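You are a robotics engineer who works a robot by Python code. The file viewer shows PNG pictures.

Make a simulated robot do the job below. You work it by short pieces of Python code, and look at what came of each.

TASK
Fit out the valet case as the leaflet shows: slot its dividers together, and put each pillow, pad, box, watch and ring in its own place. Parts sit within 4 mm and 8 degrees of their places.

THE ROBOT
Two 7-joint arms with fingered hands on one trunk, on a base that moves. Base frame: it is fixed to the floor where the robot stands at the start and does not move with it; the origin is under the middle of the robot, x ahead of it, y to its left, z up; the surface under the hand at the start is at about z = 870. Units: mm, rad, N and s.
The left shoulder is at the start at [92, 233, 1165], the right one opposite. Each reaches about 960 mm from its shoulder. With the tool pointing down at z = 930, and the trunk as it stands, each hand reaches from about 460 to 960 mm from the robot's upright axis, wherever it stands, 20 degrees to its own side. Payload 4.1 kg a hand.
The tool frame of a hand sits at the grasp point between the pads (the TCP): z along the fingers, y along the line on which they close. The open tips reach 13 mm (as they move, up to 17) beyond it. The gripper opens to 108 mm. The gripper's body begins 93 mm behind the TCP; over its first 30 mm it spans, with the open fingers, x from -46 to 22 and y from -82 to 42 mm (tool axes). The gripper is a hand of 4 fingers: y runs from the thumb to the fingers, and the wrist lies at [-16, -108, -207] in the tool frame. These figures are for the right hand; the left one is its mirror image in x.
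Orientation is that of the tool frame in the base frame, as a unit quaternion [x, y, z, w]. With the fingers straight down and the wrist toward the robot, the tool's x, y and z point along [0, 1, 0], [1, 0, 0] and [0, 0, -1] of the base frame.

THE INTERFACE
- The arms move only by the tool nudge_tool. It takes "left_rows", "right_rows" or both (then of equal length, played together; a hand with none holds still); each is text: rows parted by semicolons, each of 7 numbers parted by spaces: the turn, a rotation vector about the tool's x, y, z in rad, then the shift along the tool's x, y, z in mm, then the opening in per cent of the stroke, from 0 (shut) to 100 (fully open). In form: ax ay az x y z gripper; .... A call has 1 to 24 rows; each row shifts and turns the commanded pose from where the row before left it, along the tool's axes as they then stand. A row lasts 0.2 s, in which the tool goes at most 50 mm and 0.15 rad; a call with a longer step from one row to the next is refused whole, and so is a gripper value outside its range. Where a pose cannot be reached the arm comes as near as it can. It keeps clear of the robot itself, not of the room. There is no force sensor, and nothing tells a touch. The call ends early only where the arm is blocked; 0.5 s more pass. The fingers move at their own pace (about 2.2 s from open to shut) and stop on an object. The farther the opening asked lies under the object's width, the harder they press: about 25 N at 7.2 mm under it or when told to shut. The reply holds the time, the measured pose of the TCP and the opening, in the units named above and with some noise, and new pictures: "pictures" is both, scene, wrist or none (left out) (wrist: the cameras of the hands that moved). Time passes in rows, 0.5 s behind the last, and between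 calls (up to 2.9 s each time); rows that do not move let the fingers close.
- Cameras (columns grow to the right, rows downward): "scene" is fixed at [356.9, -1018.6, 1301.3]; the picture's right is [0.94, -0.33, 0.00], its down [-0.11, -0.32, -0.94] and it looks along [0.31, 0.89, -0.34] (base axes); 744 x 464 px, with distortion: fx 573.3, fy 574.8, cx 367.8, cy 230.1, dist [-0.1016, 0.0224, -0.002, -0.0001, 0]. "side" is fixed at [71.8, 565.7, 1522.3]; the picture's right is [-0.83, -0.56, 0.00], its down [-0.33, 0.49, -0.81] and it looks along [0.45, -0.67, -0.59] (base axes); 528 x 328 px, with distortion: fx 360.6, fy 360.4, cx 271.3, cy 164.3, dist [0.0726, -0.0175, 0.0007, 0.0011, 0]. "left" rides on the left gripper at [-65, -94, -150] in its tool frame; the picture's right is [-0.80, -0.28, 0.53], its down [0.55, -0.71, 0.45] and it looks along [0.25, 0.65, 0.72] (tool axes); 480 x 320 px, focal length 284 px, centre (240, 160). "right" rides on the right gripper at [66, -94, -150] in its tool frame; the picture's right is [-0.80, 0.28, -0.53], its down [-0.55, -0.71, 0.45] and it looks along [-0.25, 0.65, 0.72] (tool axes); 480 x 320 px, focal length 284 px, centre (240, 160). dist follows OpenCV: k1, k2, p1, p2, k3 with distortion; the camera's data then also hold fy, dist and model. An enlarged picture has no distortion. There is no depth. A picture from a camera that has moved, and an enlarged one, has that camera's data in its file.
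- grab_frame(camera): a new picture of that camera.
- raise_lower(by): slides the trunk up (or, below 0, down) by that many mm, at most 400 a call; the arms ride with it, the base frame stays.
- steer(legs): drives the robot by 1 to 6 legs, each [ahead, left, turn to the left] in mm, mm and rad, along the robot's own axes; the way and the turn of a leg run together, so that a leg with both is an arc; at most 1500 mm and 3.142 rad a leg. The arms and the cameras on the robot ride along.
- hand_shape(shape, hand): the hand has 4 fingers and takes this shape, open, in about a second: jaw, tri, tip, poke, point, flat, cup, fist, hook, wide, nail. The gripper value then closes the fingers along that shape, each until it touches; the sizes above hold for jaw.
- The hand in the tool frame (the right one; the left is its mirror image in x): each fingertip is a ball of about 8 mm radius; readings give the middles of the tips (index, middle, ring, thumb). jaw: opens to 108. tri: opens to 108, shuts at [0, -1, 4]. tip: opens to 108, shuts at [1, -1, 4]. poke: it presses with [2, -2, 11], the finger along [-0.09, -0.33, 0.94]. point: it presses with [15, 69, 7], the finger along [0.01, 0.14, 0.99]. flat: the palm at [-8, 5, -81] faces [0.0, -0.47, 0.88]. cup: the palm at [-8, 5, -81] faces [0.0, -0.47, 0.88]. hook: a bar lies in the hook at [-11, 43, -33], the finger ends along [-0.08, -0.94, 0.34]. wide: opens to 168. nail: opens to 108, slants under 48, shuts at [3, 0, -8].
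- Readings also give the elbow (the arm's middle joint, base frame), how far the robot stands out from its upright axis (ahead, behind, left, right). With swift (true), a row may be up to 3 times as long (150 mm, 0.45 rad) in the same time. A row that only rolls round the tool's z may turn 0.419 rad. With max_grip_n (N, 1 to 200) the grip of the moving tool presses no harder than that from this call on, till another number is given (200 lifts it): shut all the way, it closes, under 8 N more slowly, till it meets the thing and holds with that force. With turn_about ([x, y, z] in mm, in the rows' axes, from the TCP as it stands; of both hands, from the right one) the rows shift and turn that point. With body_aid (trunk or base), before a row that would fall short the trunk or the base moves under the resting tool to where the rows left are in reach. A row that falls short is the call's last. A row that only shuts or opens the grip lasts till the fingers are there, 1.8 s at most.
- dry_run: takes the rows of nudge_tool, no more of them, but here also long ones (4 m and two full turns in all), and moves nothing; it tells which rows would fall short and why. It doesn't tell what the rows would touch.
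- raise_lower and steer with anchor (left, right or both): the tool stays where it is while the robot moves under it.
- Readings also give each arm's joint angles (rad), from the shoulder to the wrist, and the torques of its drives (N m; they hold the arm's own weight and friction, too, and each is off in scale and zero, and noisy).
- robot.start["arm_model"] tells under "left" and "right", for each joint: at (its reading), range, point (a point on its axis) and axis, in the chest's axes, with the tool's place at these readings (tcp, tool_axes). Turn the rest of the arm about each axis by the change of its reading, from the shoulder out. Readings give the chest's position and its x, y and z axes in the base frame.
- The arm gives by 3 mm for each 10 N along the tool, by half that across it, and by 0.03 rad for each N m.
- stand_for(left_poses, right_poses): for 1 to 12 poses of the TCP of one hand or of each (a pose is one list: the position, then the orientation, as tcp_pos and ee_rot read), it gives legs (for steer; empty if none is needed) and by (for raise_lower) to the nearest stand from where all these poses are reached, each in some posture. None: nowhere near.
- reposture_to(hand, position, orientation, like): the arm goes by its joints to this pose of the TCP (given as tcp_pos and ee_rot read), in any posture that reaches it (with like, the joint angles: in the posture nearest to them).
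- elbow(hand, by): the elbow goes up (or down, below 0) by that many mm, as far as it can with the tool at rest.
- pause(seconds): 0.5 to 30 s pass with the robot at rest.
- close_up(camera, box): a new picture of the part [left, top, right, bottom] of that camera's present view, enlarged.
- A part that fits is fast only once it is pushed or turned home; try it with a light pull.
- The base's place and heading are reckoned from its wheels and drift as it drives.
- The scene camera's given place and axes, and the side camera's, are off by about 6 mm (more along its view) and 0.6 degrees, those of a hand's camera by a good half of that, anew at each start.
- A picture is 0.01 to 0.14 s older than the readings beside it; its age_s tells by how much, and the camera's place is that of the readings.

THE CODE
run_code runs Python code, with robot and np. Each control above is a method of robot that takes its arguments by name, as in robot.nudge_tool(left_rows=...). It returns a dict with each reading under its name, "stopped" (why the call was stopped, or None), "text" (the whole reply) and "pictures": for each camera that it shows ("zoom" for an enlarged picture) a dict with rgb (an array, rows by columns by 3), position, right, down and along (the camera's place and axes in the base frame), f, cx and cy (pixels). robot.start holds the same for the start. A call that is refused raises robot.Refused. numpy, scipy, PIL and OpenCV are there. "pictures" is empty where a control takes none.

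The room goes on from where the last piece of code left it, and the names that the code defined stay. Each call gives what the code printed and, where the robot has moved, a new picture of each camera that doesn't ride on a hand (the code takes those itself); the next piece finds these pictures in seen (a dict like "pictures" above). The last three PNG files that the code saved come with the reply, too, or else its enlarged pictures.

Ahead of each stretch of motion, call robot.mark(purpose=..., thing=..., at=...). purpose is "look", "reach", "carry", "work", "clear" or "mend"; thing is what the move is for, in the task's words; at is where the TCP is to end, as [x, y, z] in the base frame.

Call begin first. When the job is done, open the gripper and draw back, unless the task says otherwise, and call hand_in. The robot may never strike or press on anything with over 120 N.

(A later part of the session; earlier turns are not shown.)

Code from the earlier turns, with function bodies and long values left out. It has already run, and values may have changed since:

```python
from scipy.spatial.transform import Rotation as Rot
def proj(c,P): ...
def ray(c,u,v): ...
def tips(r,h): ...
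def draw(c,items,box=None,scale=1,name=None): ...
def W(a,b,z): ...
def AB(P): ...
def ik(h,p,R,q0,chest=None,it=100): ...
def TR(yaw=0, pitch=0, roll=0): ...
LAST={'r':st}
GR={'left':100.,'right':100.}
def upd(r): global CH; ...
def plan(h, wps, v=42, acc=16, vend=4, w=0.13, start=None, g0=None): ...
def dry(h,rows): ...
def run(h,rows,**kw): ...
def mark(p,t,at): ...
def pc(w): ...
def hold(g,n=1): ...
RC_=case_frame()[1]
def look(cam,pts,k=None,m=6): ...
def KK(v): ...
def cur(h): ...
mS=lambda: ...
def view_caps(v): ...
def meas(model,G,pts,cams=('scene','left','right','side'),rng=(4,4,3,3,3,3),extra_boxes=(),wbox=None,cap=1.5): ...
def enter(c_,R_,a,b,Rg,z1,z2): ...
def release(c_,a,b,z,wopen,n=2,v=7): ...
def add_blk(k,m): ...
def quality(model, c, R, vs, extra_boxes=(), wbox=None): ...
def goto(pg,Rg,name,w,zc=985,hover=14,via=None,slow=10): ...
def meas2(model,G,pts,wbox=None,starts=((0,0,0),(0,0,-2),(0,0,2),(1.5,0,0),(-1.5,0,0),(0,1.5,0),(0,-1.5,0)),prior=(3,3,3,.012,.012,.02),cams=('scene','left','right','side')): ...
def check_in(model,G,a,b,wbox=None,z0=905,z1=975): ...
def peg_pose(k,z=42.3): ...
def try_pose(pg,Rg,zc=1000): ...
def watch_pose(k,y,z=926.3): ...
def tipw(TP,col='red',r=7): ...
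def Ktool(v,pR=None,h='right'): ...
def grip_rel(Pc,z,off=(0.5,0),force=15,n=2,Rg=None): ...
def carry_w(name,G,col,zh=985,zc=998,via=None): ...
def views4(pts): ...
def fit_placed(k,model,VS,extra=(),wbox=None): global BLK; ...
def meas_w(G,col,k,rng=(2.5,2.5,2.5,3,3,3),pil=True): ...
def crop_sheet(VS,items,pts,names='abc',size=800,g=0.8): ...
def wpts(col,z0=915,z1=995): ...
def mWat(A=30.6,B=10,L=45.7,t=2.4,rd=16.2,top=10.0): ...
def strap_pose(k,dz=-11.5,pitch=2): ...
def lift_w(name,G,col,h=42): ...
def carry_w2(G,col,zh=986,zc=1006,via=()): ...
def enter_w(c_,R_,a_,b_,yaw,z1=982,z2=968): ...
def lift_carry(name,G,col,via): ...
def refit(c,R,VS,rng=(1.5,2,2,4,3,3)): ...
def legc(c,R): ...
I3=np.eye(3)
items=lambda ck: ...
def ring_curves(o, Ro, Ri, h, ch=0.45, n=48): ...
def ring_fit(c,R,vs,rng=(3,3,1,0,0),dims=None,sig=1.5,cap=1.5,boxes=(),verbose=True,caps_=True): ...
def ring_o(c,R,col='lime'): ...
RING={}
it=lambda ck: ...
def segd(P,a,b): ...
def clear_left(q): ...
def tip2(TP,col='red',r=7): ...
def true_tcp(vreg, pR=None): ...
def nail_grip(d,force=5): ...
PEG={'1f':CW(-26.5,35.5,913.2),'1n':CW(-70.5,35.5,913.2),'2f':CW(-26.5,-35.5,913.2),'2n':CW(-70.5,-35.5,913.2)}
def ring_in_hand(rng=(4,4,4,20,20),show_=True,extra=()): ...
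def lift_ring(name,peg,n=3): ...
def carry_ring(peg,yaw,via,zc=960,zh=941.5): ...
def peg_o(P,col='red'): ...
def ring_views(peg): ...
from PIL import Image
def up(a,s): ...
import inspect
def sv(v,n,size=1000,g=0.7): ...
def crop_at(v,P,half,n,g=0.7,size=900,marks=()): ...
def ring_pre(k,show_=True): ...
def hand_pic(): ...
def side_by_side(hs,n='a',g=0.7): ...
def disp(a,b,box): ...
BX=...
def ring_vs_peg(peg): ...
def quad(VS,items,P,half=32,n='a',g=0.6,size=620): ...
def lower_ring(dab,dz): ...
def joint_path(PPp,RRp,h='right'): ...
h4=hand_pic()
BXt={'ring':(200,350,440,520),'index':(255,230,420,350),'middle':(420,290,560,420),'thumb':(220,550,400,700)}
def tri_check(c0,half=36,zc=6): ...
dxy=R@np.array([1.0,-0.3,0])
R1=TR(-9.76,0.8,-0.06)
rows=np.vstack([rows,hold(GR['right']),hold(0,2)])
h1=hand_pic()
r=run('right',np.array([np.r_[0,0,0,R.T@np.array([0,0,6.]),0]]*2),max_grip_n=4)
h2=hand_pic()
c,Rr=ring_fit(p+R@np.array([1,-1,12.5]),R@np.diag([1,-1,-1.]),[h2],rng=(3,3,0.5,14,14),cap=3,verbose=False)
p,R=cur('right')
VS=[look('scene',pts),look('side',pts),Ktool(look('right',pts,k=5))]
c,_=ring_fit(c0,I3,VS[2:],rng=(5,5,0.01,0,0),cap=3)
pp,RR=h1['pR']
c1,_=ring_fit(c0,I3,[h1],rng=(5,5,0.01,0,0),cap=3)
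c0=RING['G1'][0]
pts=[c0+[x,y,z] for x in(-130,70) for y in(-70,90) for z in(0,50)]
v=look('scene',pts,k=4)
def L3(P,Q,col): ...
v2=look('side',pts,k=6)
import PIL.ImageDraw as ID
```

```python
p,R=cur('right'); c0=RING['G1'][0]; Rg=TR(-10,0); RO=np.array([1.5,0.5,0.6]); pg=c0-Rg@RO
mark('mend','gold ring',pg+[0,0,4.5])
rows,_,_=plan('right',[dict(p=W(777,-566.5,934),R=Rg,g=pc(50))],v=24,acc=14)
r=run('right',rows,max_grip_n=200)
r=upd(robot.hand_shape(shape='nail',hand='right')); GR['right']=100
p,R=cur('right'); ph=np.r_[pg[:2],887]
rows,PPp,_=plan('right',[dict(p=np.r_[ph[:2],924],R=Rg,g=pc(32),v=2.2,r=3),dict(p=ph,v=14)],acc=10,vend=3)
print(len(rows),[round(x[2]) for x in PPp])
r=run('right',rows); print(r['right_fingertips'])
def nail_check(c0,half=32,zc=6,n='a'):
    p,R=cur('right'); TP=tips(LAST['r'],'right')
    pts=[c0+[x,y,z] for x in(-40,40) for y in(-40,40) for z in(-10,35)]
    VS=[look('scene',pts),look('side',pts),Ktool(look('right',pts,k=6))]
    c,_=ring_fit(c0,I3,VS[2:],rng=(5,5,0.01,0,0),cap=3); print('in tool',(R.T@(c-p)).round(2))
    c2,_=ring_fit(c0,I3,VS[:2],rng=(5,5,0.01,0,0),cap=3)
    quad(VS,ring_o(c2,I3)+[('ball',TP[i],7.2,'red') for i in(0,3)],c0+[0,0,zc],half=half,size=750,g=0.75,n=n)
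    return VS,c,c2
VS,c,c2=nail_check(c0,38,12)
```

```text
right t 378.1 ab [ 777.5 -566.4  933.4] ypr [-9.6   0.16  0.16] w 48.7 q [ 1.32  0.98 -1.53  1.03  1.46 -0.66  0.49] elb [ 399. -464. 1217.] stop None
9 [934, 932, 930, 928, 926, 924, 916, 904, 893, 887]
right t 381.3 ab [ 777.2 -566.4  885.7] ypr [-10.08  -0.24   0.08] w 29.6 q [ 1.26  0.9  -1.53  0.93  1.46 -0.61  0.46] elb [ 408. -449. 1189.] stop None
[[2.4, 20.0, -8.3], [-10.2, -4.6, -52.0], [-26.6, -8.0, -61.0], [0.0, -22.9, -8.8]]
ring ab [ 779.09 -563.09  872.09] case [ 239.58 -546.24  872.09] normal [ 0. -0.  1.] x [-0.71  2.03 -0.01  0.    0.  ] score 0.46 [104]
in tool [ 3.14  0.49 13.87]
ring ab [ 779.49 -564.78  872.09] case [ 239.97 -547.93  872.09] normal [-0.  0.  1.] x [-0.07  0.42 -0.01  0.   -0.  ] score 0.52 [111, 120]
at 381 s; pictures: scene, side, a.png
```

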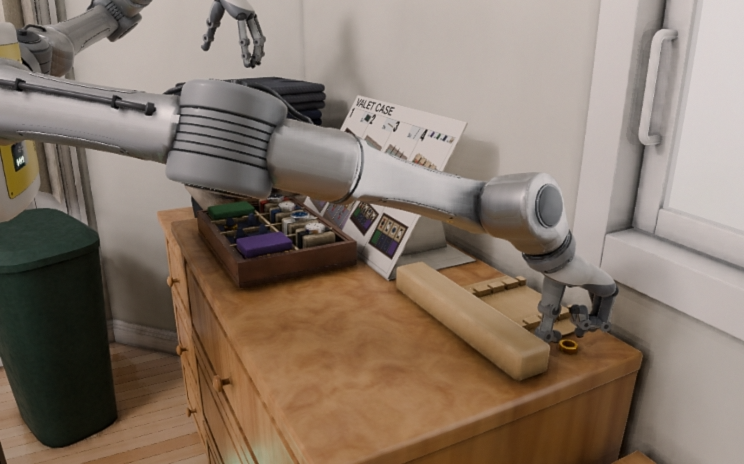

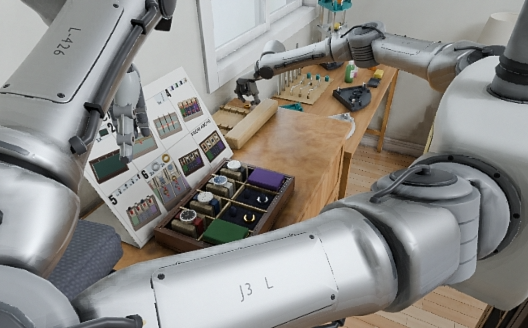

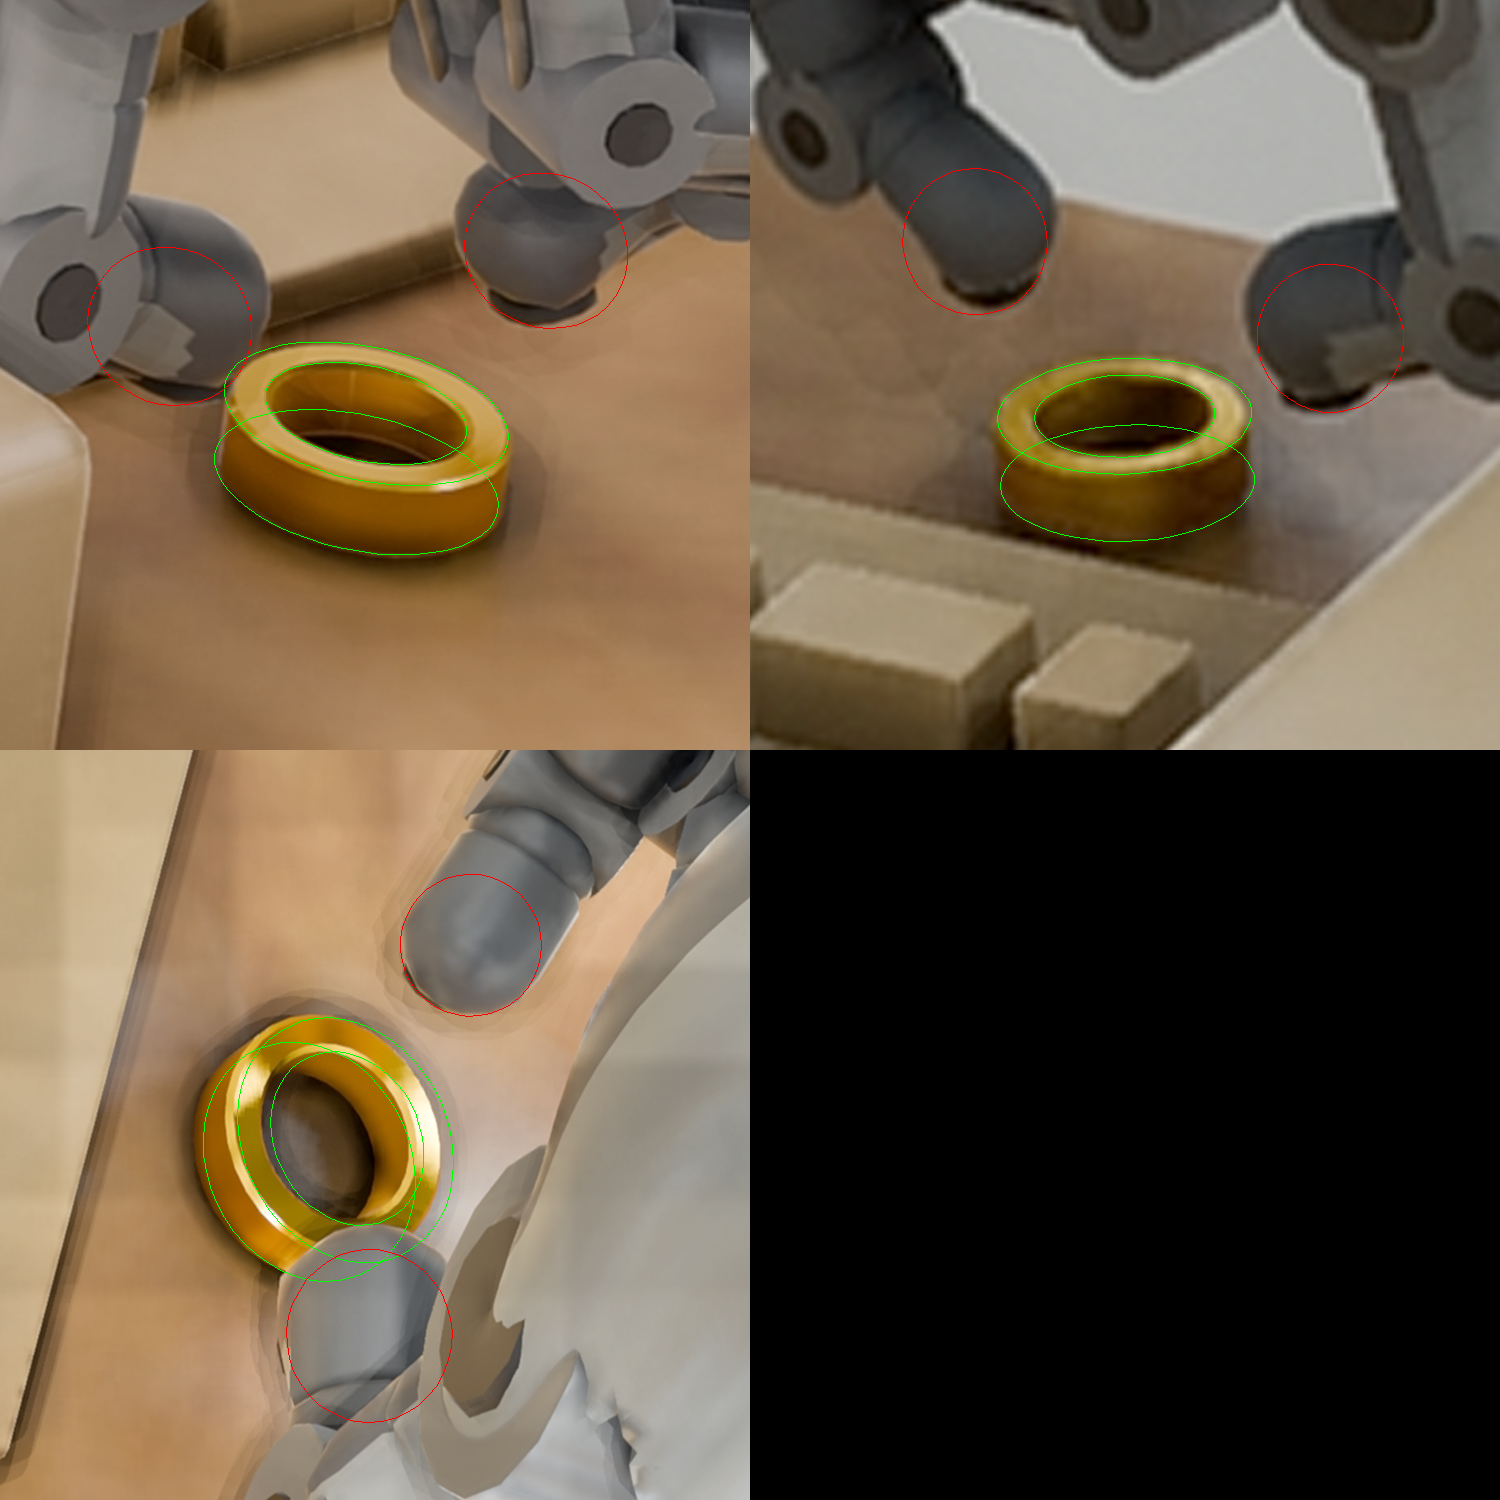

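```python
def qray(v,P,half,size,uv):
    ck=KK(v); c=proj(ck,P); d=np.linalg.norm(P-ck['position']); h=half*ck['f']/d; s=size/(2*h)
    return ck['position'],ray(ck,uv[0]/s+c[0]-h,uv[1]/s+c[1]-h)
def tri2(rs):
    A=0;b=0
    for o,d in rs:
        d=d/np.linalg.norm(d); M=np.eye(3)-np.outer(d,d); A=A+M; b=b+M@o
    X=np.linalg.solve(A,b); return X,max(np.linalg.norm(np.cross(X-o,d/np.linalg.norm(d))) for o,d in rs)
p,R=cur('right'); Pq=c0+[0,0,12]
for n,u1,u2 in[('index nail',(535,312),(1000-750,296)),('thumb nail',(205,388),(1300-750,398)),('index dome',(527,237),(985-750,215)),('thumb dome',(188,292),(1327-750,305)),('ring top',(367,416),(1122-750,416))]:
    X,e=tri2([qray(VS[0],Pq,38,750,u1),qray(VS[1],Pq,38,750,u2)]); print(n,AB(X).round(1),'rel ring, tool axes',(R.T@(X-c2)).round(1),round(e,2))
```

```text
index nail [ 795.5 -568.7  888.1] rel ring, tool axes [ -1.   16.4 -16.1] 0.29
thumb nail [ 759.  -563.4  887.1] rel ring, tool axes [ -2.2 -20.5 -14.9] 0.34
index dome [ 795.4 -567.3  896.5] rel ring, tool axes [  0.3  16.  -24.5] 0.87
thumb dome [ 755.4 -563.1  898.1] rel ring, tool axes [ -2.5 -24.1 -25.9] 0.32
ring top [ 779.8 -564.8  879.5] rel ring, tool axes [-0.   0.2 -7.5] 0.15
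at 381 s; pictures: none, as the robot has not moved
```

```python
p,R=cur('right'); q=np.array(LAST['r']['right_joint angles'])
for yaw in(-10,-18,-25):
    Rg=TR(yaw,-9.2); Rh=TR(-10,0); pg=p+Rh@np.array([0.9,4.0,0])-[0,0,13.9]
    wps=[dict(p=np.r_[pg[:2],p[2]-4],R=Rg,g=pc(36),r=2,v=5),dict(p=pg,v=4)]
    rows,PPp,RRp=plan('right',wps,v=8,w=0.06,vend=1.5)
    d=dry('right',rows)['text']; print(yaw,len(rows),d[:160].replace('\n',' | ')); Q=joint_path(PPp,RRp); print(Q[-1].round(2))
    q2,e,_=ik('right',pg+[0,0,55],Rg,Q[-1]); print(q2.round(2),round(e,2))
```

```text
-10 7 every row is in reach | right fingertips at the last pose, as now bent (base frame): [[877.0, -447.0, 877.0], [859.0, -458.0, 924.0], [856.0, -475.0, 934.0], [833
max joint step [0.04 0.08 0.15 0.17 0.13 0.08 0.13] q6 [-0.61, -0.67, -0.72, -0.79, -0.87, -0.88, -0.88, -0.87] q4max 0.9
[ 1.23  0.7  -1.29  0.54  1.54 -0.87  0.12]
[ 1.34  0.64 -1.25  0.36  1.58 -0.97 -0.01] 2.71
-18 9 right hand would fall short: row 7 (row 7: the arm is stretched; short by 3.0 mm and 0.0 rad; the last pose is in reach with the trunk moved by -50.0 mm; with b
max joint step [0.02 0.06 0.09 0.12 0.09 0.05 0.06] q6 [-0.61, -0.65, -0.69, -0.72, -0.76, -0.81, -0.86, -0.86, -0.86, -0.85] q4max 0.9
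[ 1.26  0.69 -1.4   0.53  1.54 -0.85  0.31]
[ 1.33  0.72 -1.39  0.55  1.55 -0.93  0.3 ] 0.02
-25 11 every row is in reach | right fingertips at the last pose, as now bent (base frame): [[877.0, -453.0, 877.0], [857.0, -459.0, 924.0], [849.0, -474.0, 934.0], [834
max joint step [0.01 0.06 0.04 0.12 0.05 0.04 0.06] q6 [-0.61, -0.64, -0.67, -0.69, -0.72, -0.75, -0.78, -0.81, -0.85, -0.86, -0.87, -0.86] q4max 0.9
[ 1.29  0.59 -1.44  0.34  1.58 -0.86  0.35]
[ 1.38  0.51 -1.4   0.12  1.63 -0.96  0.18] 0.02
at 381 s; pictures: scene, side
```

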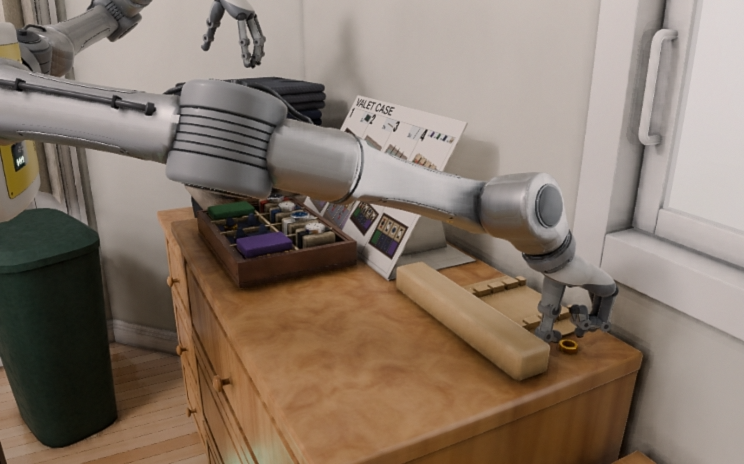

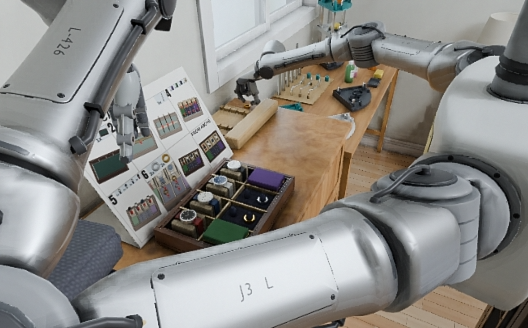

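```python
p,R=cur('right'); Rg=TR(-12,-8.0); Rh=TR(-10,0); pg=p+Rh@np.array([0.9,3.8,0])-[0,0,14.2]
wps=[dict(p=np.r_[pg[:2],p[2]-4],R=Rg,g=pc(36),r=2,v=5),dict(p=pg,v=4)]
rows,PPp,RRp=plan('right',wps,v=8,w=0.06,vend=1.5)
d=dry('right',rows)['text']; print(len(rows),d[:100])
if d.startswith('every'):
    r=run('right',rows); print(r['right_fingertips'])
    VS,c,c2=nail_check(c0,32,6)
```

```text
7 right hand would fall short: row 6 (row 6: the arm is stretched; short by 4.0 mm and 0.0 rad; the la
at 381 s; pictures: scene, side
```

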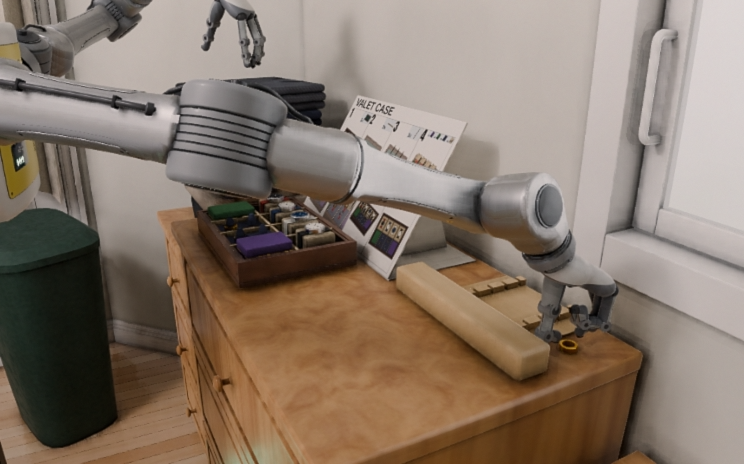

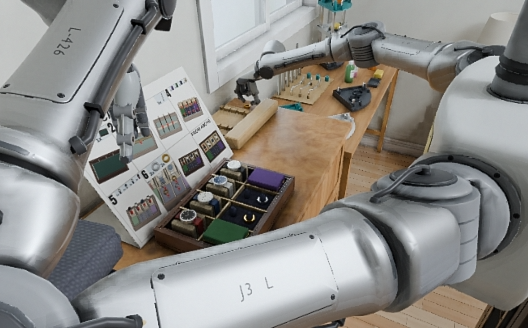

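```python
for yaw,roll in[(-12,6),(-12,-6),(-5,8),(-5,-8),(-12,-9),(-12,9)]:
    Rg=TR(yaw,-8.0,roll)
    wps=[dict(p=np.r_[pg[:2],p[2]-4],R=Rg,g=pc(36),r=2,v=5),dict(p=pg,v=4,r=0),dict(p=pg+[0,0,50],v=20)]
    rows,PPp,RRp=plan('right',wps,v=20,w=0.15,vend=1.5)
    d=dry('right',rows)['text']; q2,e,_=ik('right',pg,Rg,q); print(yaw,roll,len(rows),d[:70].replace('\n',' | '),q2.round(2),'top leans to b',(RC_.T@-Rg[:,2]).round(2))
```

```text
-12 6 11 every row is in reach | right fingertips at the last pose, as now bent ( [ 1.22  0.68 -1.16  0.46  1.57 -0.88  0.06] top leans to b [ 0.11 -0.13  0.98]
-12 -6 11 every row is in reach | right fingertips at the last pose, as now bent ( [ 1.29  0.64 -1.52  0.47  1.6  -0.8   0.17] top leans to b [0.16 0.07 0.98]
-5 8 12 right hand would fall short: row 8 (row 8: the arm is stretched; short [ 1.25  0.6  -1.    0.25  1.61 -0.96 -0.25] top leans to b [ 0.12 -0.15  0.98]
-5 -8 12 every row is in reach | right fingertips at the last pose, as now bent ( [ 1.29  0.66 -1.5   0.49  1.62 -0.79  0.03] top leans to b [0.15 0.12 0.98]
-12 -9 12 every row is in reach | right fingertips at the last pose, as now bent ( [ 1.3   0.67 -1.57  0.56  1.53 -0.79  0.26] top leans to b [0.17 0.12 0.98]
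-12 9 12 every row is in reach | right fingertips at the last pose, as now bent ( [ 1.24  0.62 -1.07  0.3   1.61 -0.92 -0.06] top leans to b [ 0.1  -0.18  0.98]
at 381 s; pictures: scene, side
```

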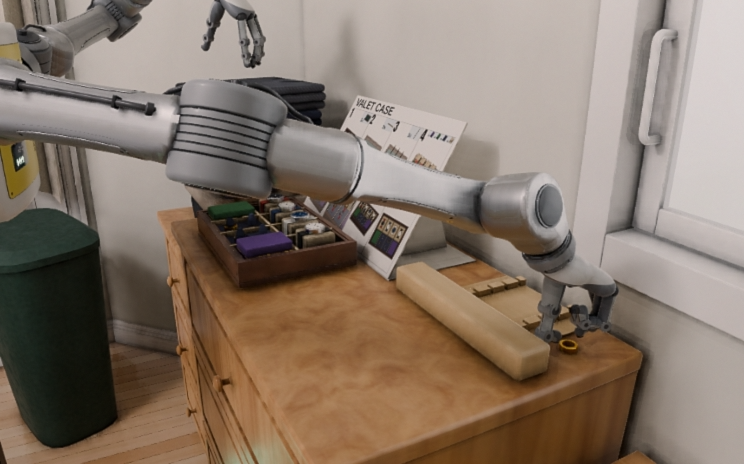

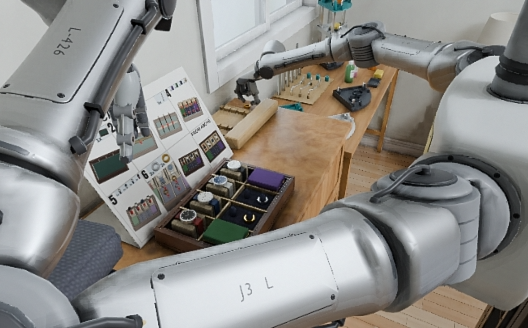

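```python
p,R=cur('right'); Rg=TR(-13,-8.0,-8.0); Rh=TR(-10,0); pg=p+Rh@np.array([0.7,3.8,0])-[0,0,13.8]
wps=[dict(p=np.r_[pg[:2],p[2]-4],R=Rg,g=pc(36),r=2,v=5),dict(p=pg,v=4)]
rows,PPp,RRp=plan('right',wps,v=8,w=0.09,vend=1.5)
d=dry('right',rows)['text']; print(len(rows),d[:100])
if d.startswith('every'):
    r=run('right',rows); print(r['right_fingertips'])
    VS,c,c2=nail_check(c0,32,6)
```

```text
7 every row is in reach
right fingertips at the last pose, as now bent (base frame): [[877.0, -447.0, 
right t 383.1 ab [ 783.6 -568.1  874.5] ypr [-12.94  -7.87  -8.2 ] w 36.1 q [ 1.3   0.68 -1.54  0.56  1.52 -0.8   0.28] elb [ 442. -367. 1170.] stop None
[[1.0, 24.7, -8.0], [-10.5, -3.9, -51.3], [-27.0, -8.1, -60.4], [-0.7, -25.7, -9.3]]
ring ab [ 778.71 -564.08  872.09] case [ 239.19 -547.22  872.09] normal [0. 0. 1.] x [-0.95  1.   -0.01 -0.    0.  ] score 0.45 [95]
in tool [ 3.15 -5.28  2.74]
ring ab [ 779.33 -564.81  872.09] case [ 239.8  -547.95  872.09] normal [ 0. -0.  1.] x [-0.23  0.37 -0.01  0.    0.  ] score 0.50 [90, 93]
at 383 s; pictures: scene, side, a.png
```

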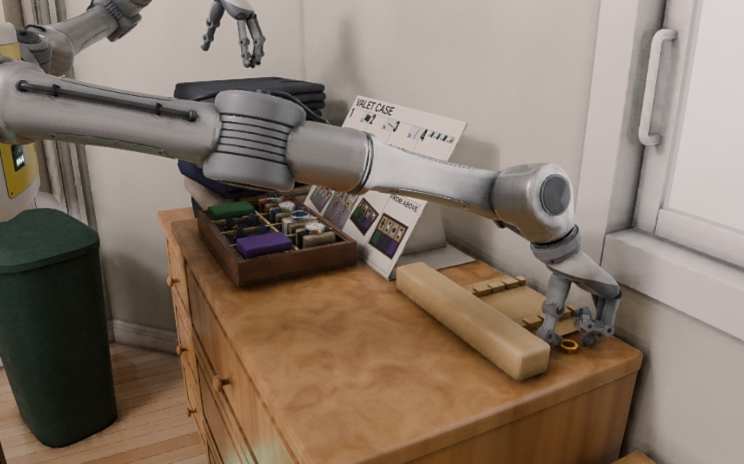

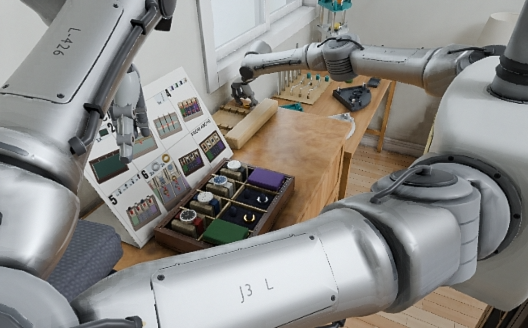

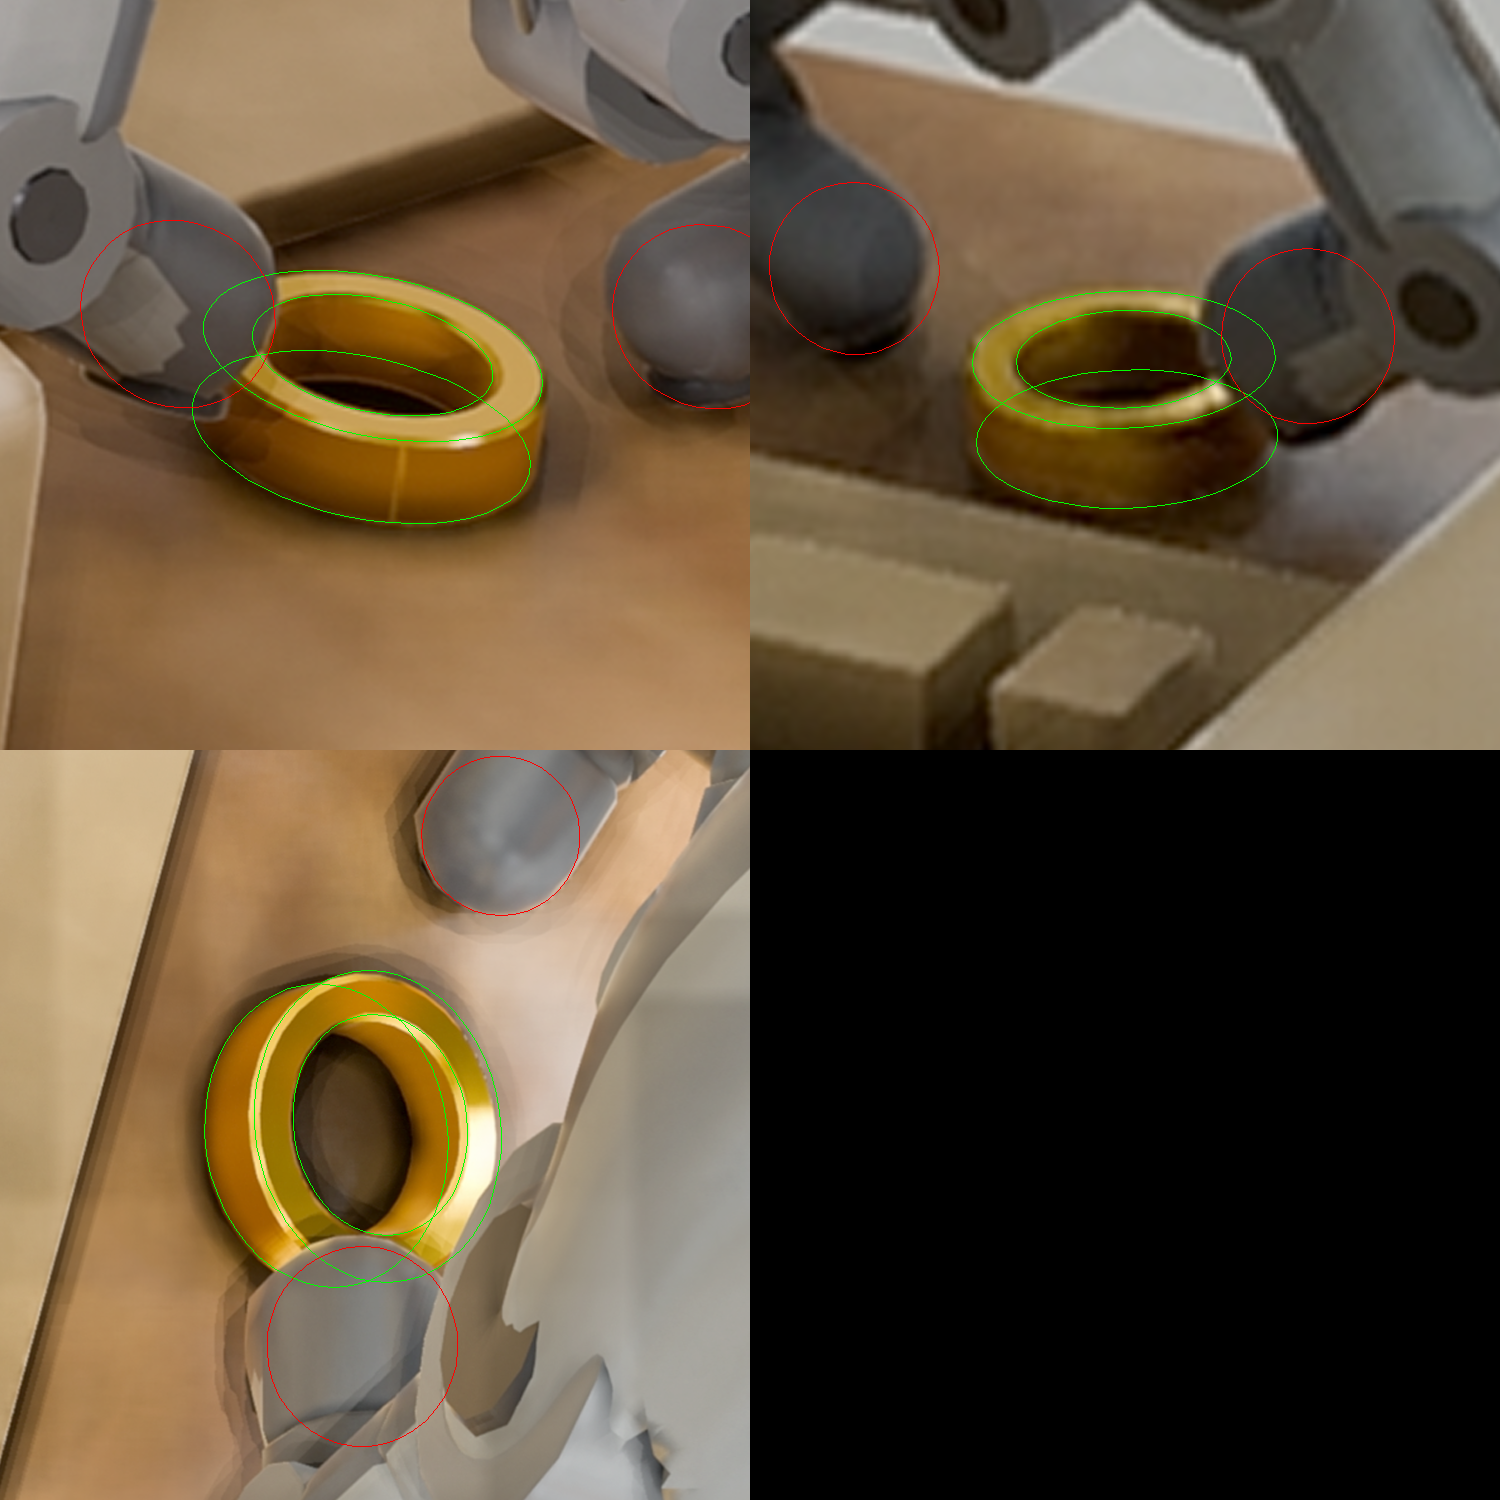

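```python
p,R=cur('right'); Pq=c0+[0,0,6]; Rh=TR(-13,0)
for n,u1,u2 in[('index nail',(695,397),(878-750,340)),('thumb nail',(203,402),(1280-750,425)),('index dome',(690,298),(843-750,255)),('thumb dome',(180,292),(1298-750,322)),('ring top',(373,357),(1120-750,360))]:
    X,e=tri2([qray(VS[0],Pq,32,750,u1),qray(VS[1],Pq,32,750,u2)]); print(n,AB(X).round(1),'rel ring, level axes',(Rh.T@(X-c2)).round(1),round(e,2))
quad(VS[:2],[],c0+[0,0,6],half=36,size=850,g=0.55)
```

```text
index nail [ 807.6 -572.6  872.2] rel ring, level axes [-1.2 29.3 -0.1] 0.16
thumb nail [ 763.6 -562.5  878.4] rel ring, level axes [ -1.3 -15.9  -6.3] 0.28
index dome [ 808.8 -570.2  880.3] rel ring, level axes [ 1.4 29.9 -8.2] 0.58
thumb dome [ 760.8 -561.4  888.7] rel ring, level axes [ -0.9 -18.8 -16.6] 0.01
ring top [ 779.6 -564.7  879.6] rel ring, level axes [ 0.1  0.3 -7.5] 0.12
at 383 s; pictures: a.png
```

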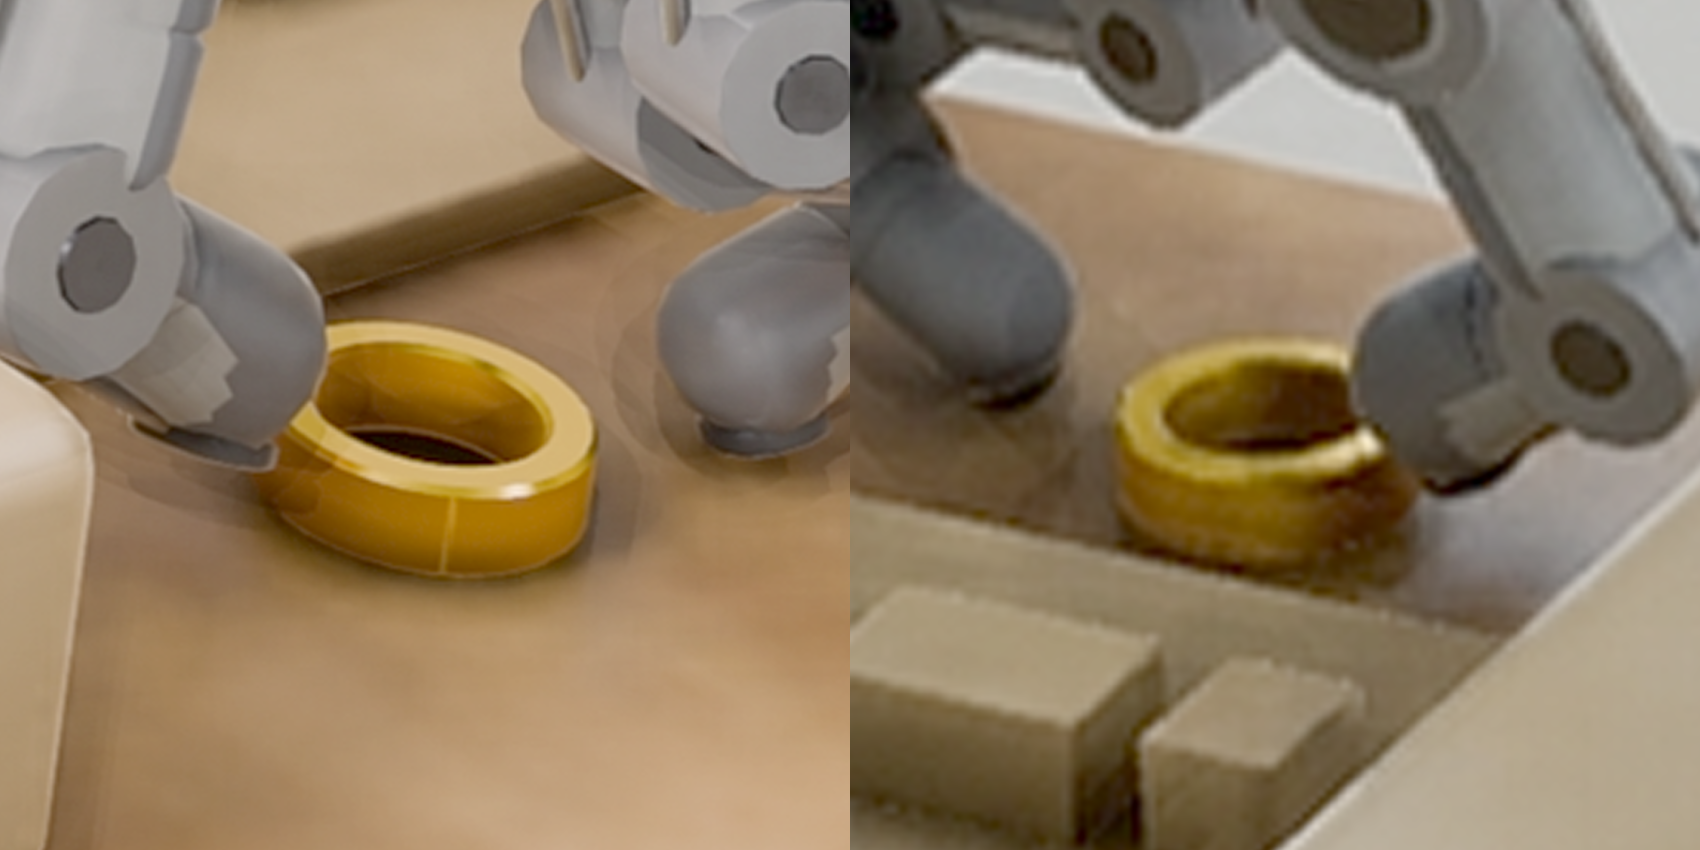

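```python
p,R=cur('right'); d_=Rh@np.array([-0.6,-4.0,0])-[0,0,0.8]
rows=np.vstack([np.r_[0,0,0,R.T@d_/2,GR['right']],np.r_[0,0,0,R.T@d_/2,GR['right']],hold(0,2)])
r=run('right',rows,max_grip_n=5); print(r['right_fingertips'])
HBOX=[194,161,279,267]
h1=hand_pic()
pts=[c0+[x,y,z] for x in(-45,45) for y in(-45,45) for z in(-10,45)]
V1=[look('scene',pts),look('side',pts)]
quad(V1,[],c0+[0,0,8],half=32,size=850,g=0.55,n='a')
p,R=cur('right'); mark('carry','gold ring',PEG['2f']+[0,0,12])
r=run('right',np.array([np.r_[0,0,0,R.T@np.array([0,0,5.]),0]]*2)); print(r['right_fingertips'])
h2=hand_pic()
V2=[look('scene',pts),look('side',pts)]
quad(V2,[],c0+[0,0,17],half=32,size=850,g=0.55,n='b')
print({k:disp(h1,h2,bx).tolist() for k,bx in BX.items()})
side_by_side([h1,h2],'c')
```

```text
right t 385.4 ab [ 779.  -567.7  873.3] ypr [-13.12  -8.11  -8.14] w 20.7 q [ 1.3   0.72 -1.56  0.65  1.49 -0.8   0.35] elb [ 440. -384. 1175.] stop None
[[1.9, 17.7, -8.5], [-8.9, -3.3, -56.6], [-26.7, -8.3, -64.5], [0.8, -18.1, -9.0]]
right t 386.9 ab [ 778.2 -567.8  881.5] ypr [-13.12  -8.11  -8.14] w 19.1 q [ 1.31  0.75 -1.57  0.71  1.47 -0.81  0.38] elb [ 437. -395. 1182.] stop None
[[2.1, 16.3, -8.2], [-8.6, -3.5, -61.0], [-26.9, -5.8, -69.0], [0.8, -18.1, -9.0]]
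{'ringL': [-15.49, 9.8, 0.77], 'ringR': [-2.06, 8.08, 0.73], 'index': [-1.2, 4.07, 0.79], 'thumb': [-1.08, -2.14, 0.82], 'palm': [-0.16, -2.48, 0.97]}
at 387 s; pictures: scene, side, a.png, b.png, c.png
```

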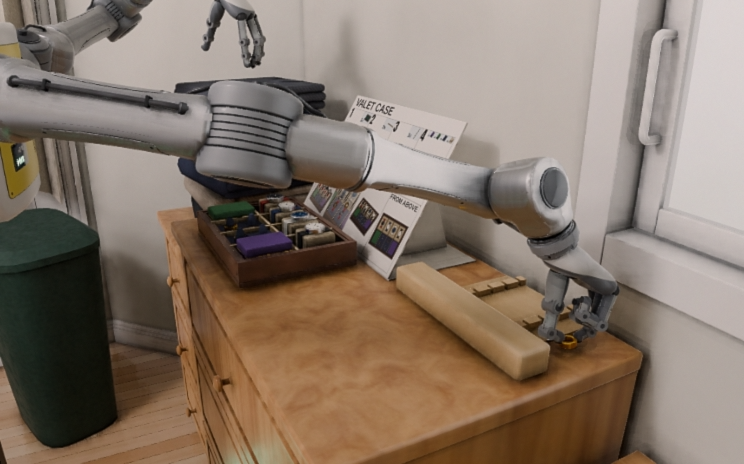

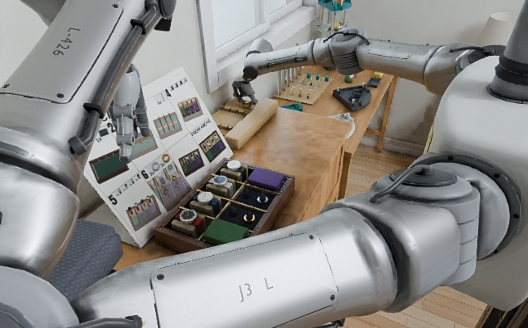

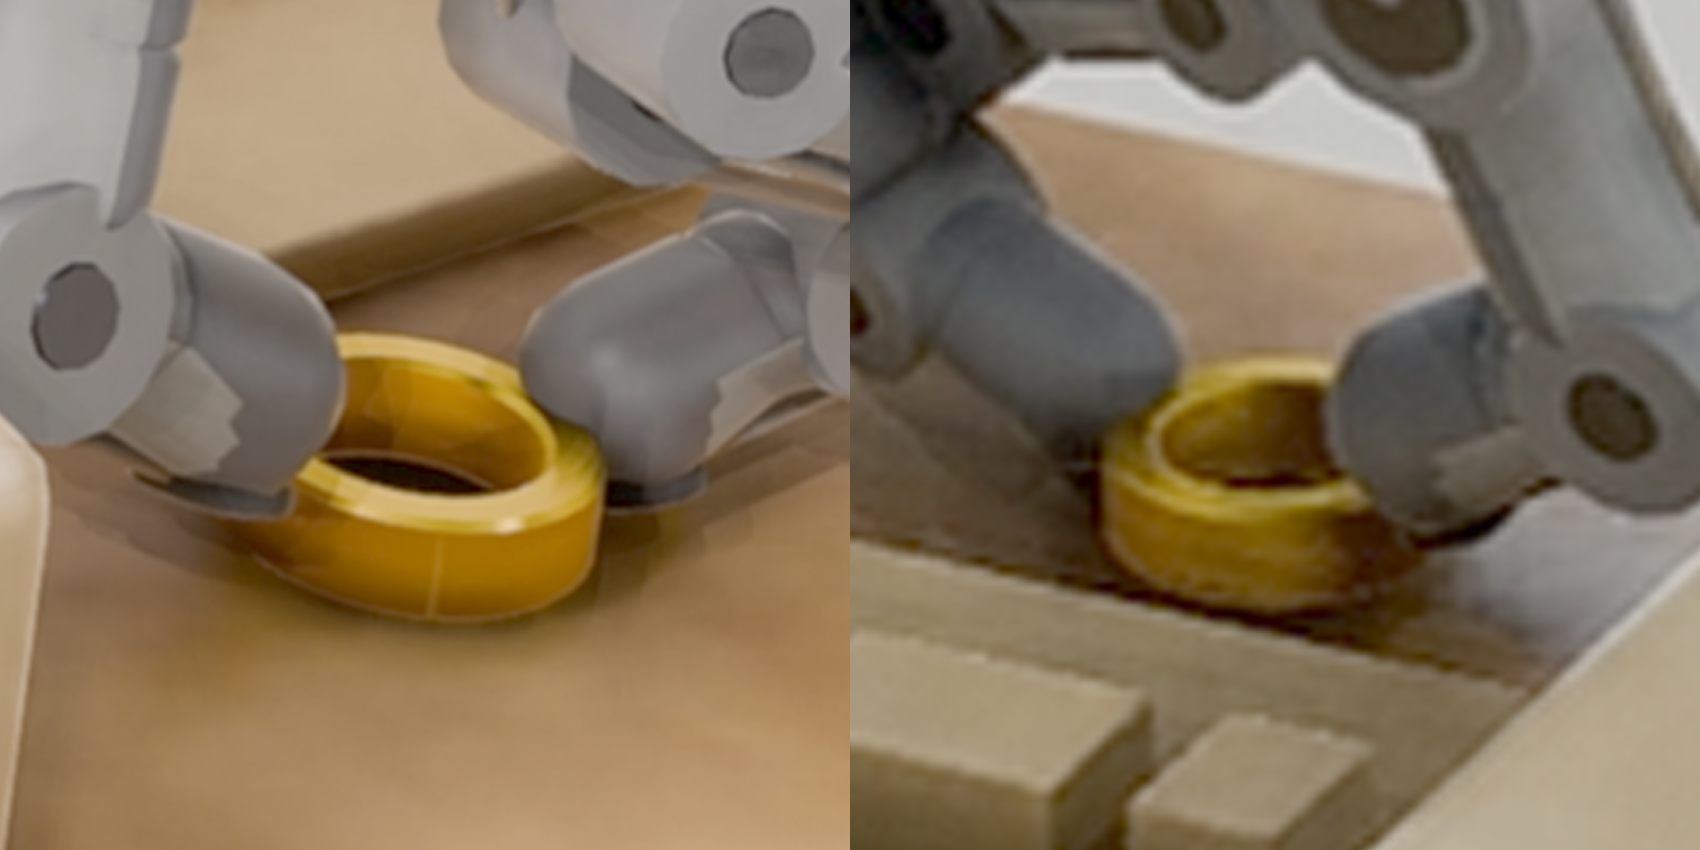

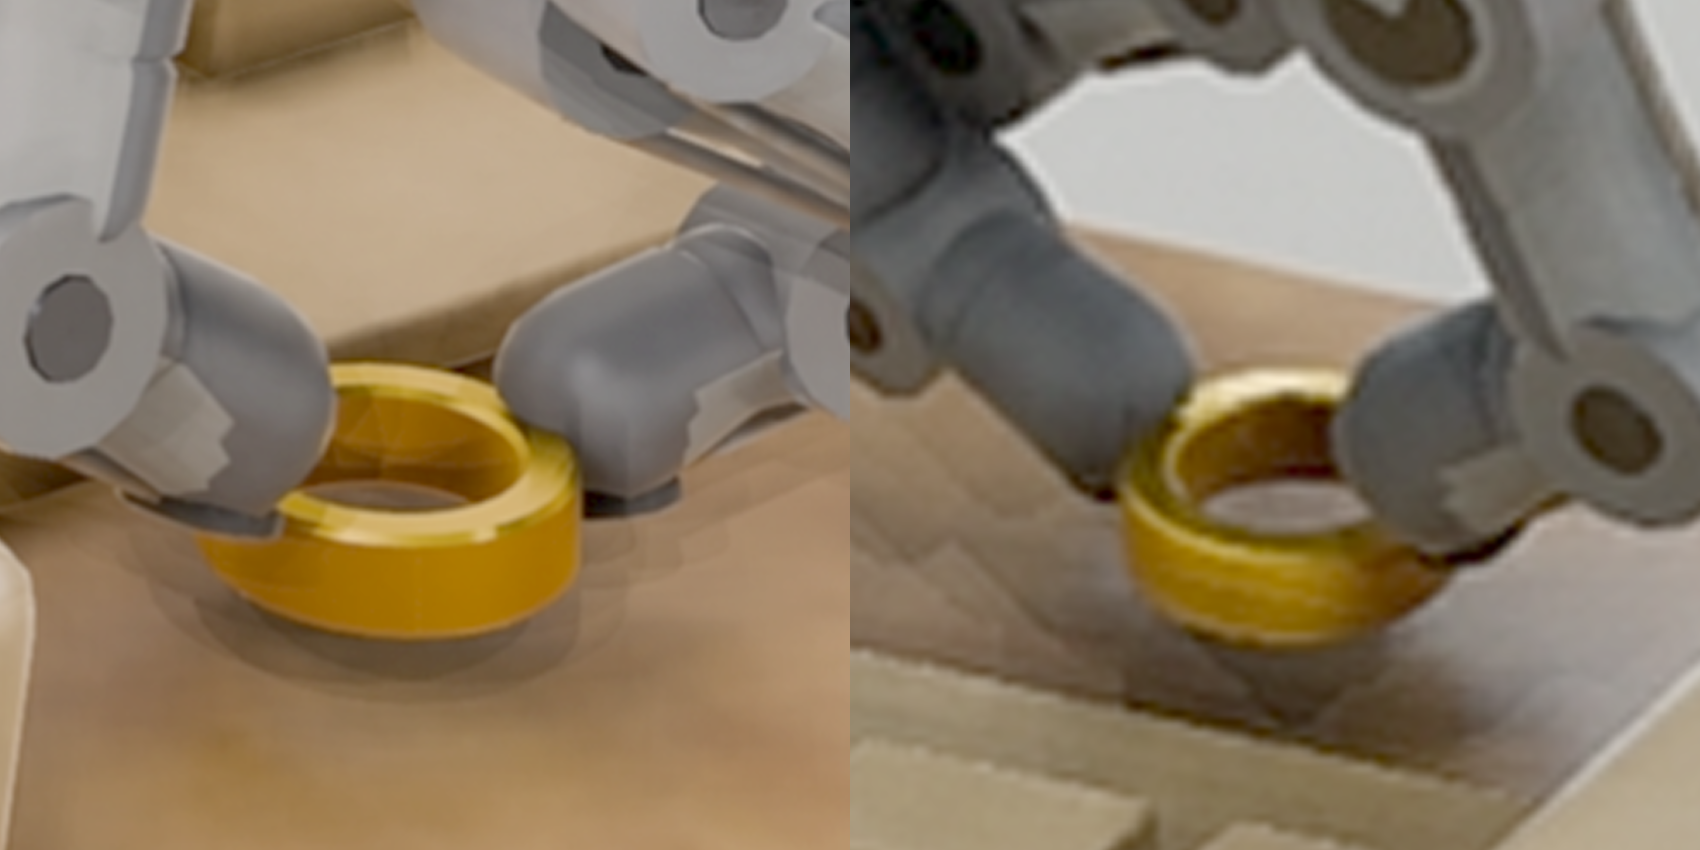

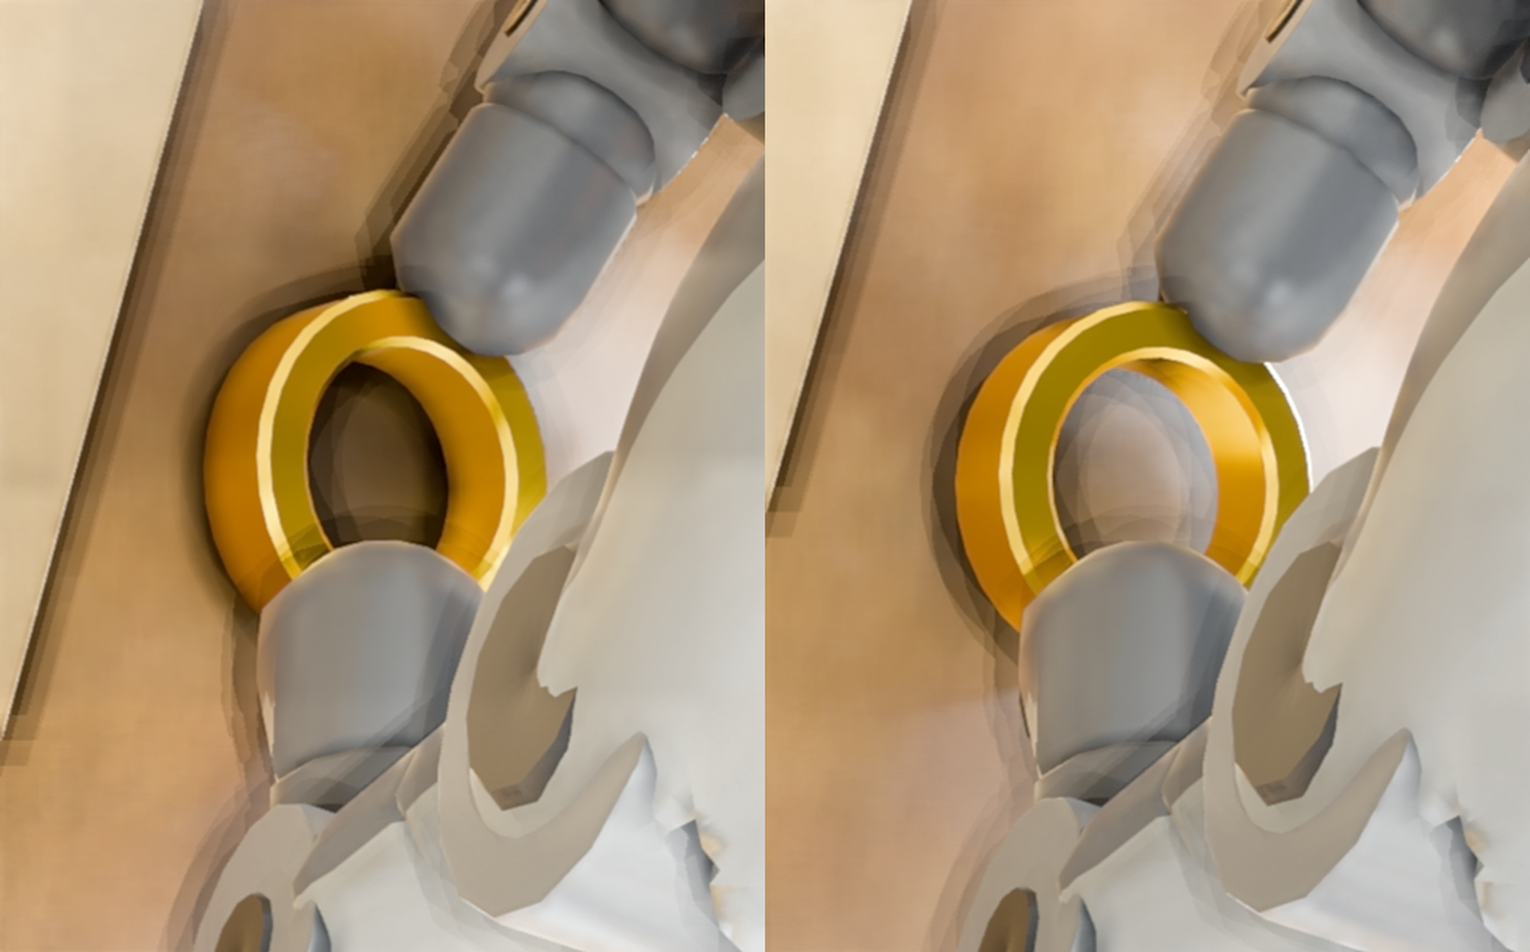

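```python
p,R=cur('right')
r=run('right',np.array([np.r_[0,0,0,R.T@(RC_@np.array([-0.5,1.0,z])),0] for z in(3,4,3)])); print(r['right_fingertips'])
h3=hand_pic()
print({k:disp(h2,h3,bx).tolist() for k,bx in BX.items()})
p,R=cur('right'); pts=[p+[x,y,z] for x in(-45,45) for y in(-45,45) for z in(-25,35)]
V3=[look('scene',pts),look('side',pts)]
for h in(h1,h2,h3):
    pp,RR=h['pR']; c,Rr=ring_fit(pp+RR@np.array([1.5,-1.5,1.5]),I3,[h],rng=(3,3,0.3,20,20),cap=3,verbose=False); print('in tool',(RR.T@(c-pp)).round(2),'normal level axes',(Rh.T@Rr[:,2]).round(3))
c,Rr=ring_fit(c,Rr,V3,rng=(4,4,4,12,12),cap=3); print((Rh.T@Rr[:,2]).round(3),(R.T@(c-p)).round(2))
quad(V3,ring_o(c,Rr),p+[0,0,4],half=28,size=850,g=0.55,n='b')
side_by_side([h2,h3],'c')
```

```text
right t 388.0 ab [ 775.7 -564.1  891. ] ypr [-13.12  -8.11  -8.14] w 12.2 q [ 1.32  0.79 -1.57  0.78  1.44 -0.82  0.43] elb [ 434. -408. 1191.] stop None
[[3.2, 12.3, -8.5], [-9.4, -4.7, -56.7], [-26.8, -7.3, -64.2], [1.9, -11.9, -10.2]]
{'ringL': [-2.71, 18.76, 0.04], 'ringR': [12.42, 14.23, 0.03], 'index': [-2.84, 5.46, 0.4], 'thumb': [9.91, -14.81, 0.1], 'palm': [-7.79, -16.59, 0.32]}
in tool [ 3.79 -0.79  1.37] normal level axes [-0.002  0.007 -1.   ]
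in tool [ 3.08 -0.77  0.79] normal level axes [ 0.141 -0.134 -0.981]
in tool [ 4.57 -3.88  1.16] normal level axes [-0.355 -0.194 -0.914]
ring ab [ 771.22 -556.4   892.11] case [ 231.8  -539.46  892.11] normal [-0.36  -0.213  0.908] x [-2.48  1.92  2.48 -3.97 -5.83] score 0.29 [77, 65]
[-0.292 -0.299 -0.908] [ 5.69 -6.42 -1.19]
at 388 s; pictures: scene, side, b.png, c.png
```

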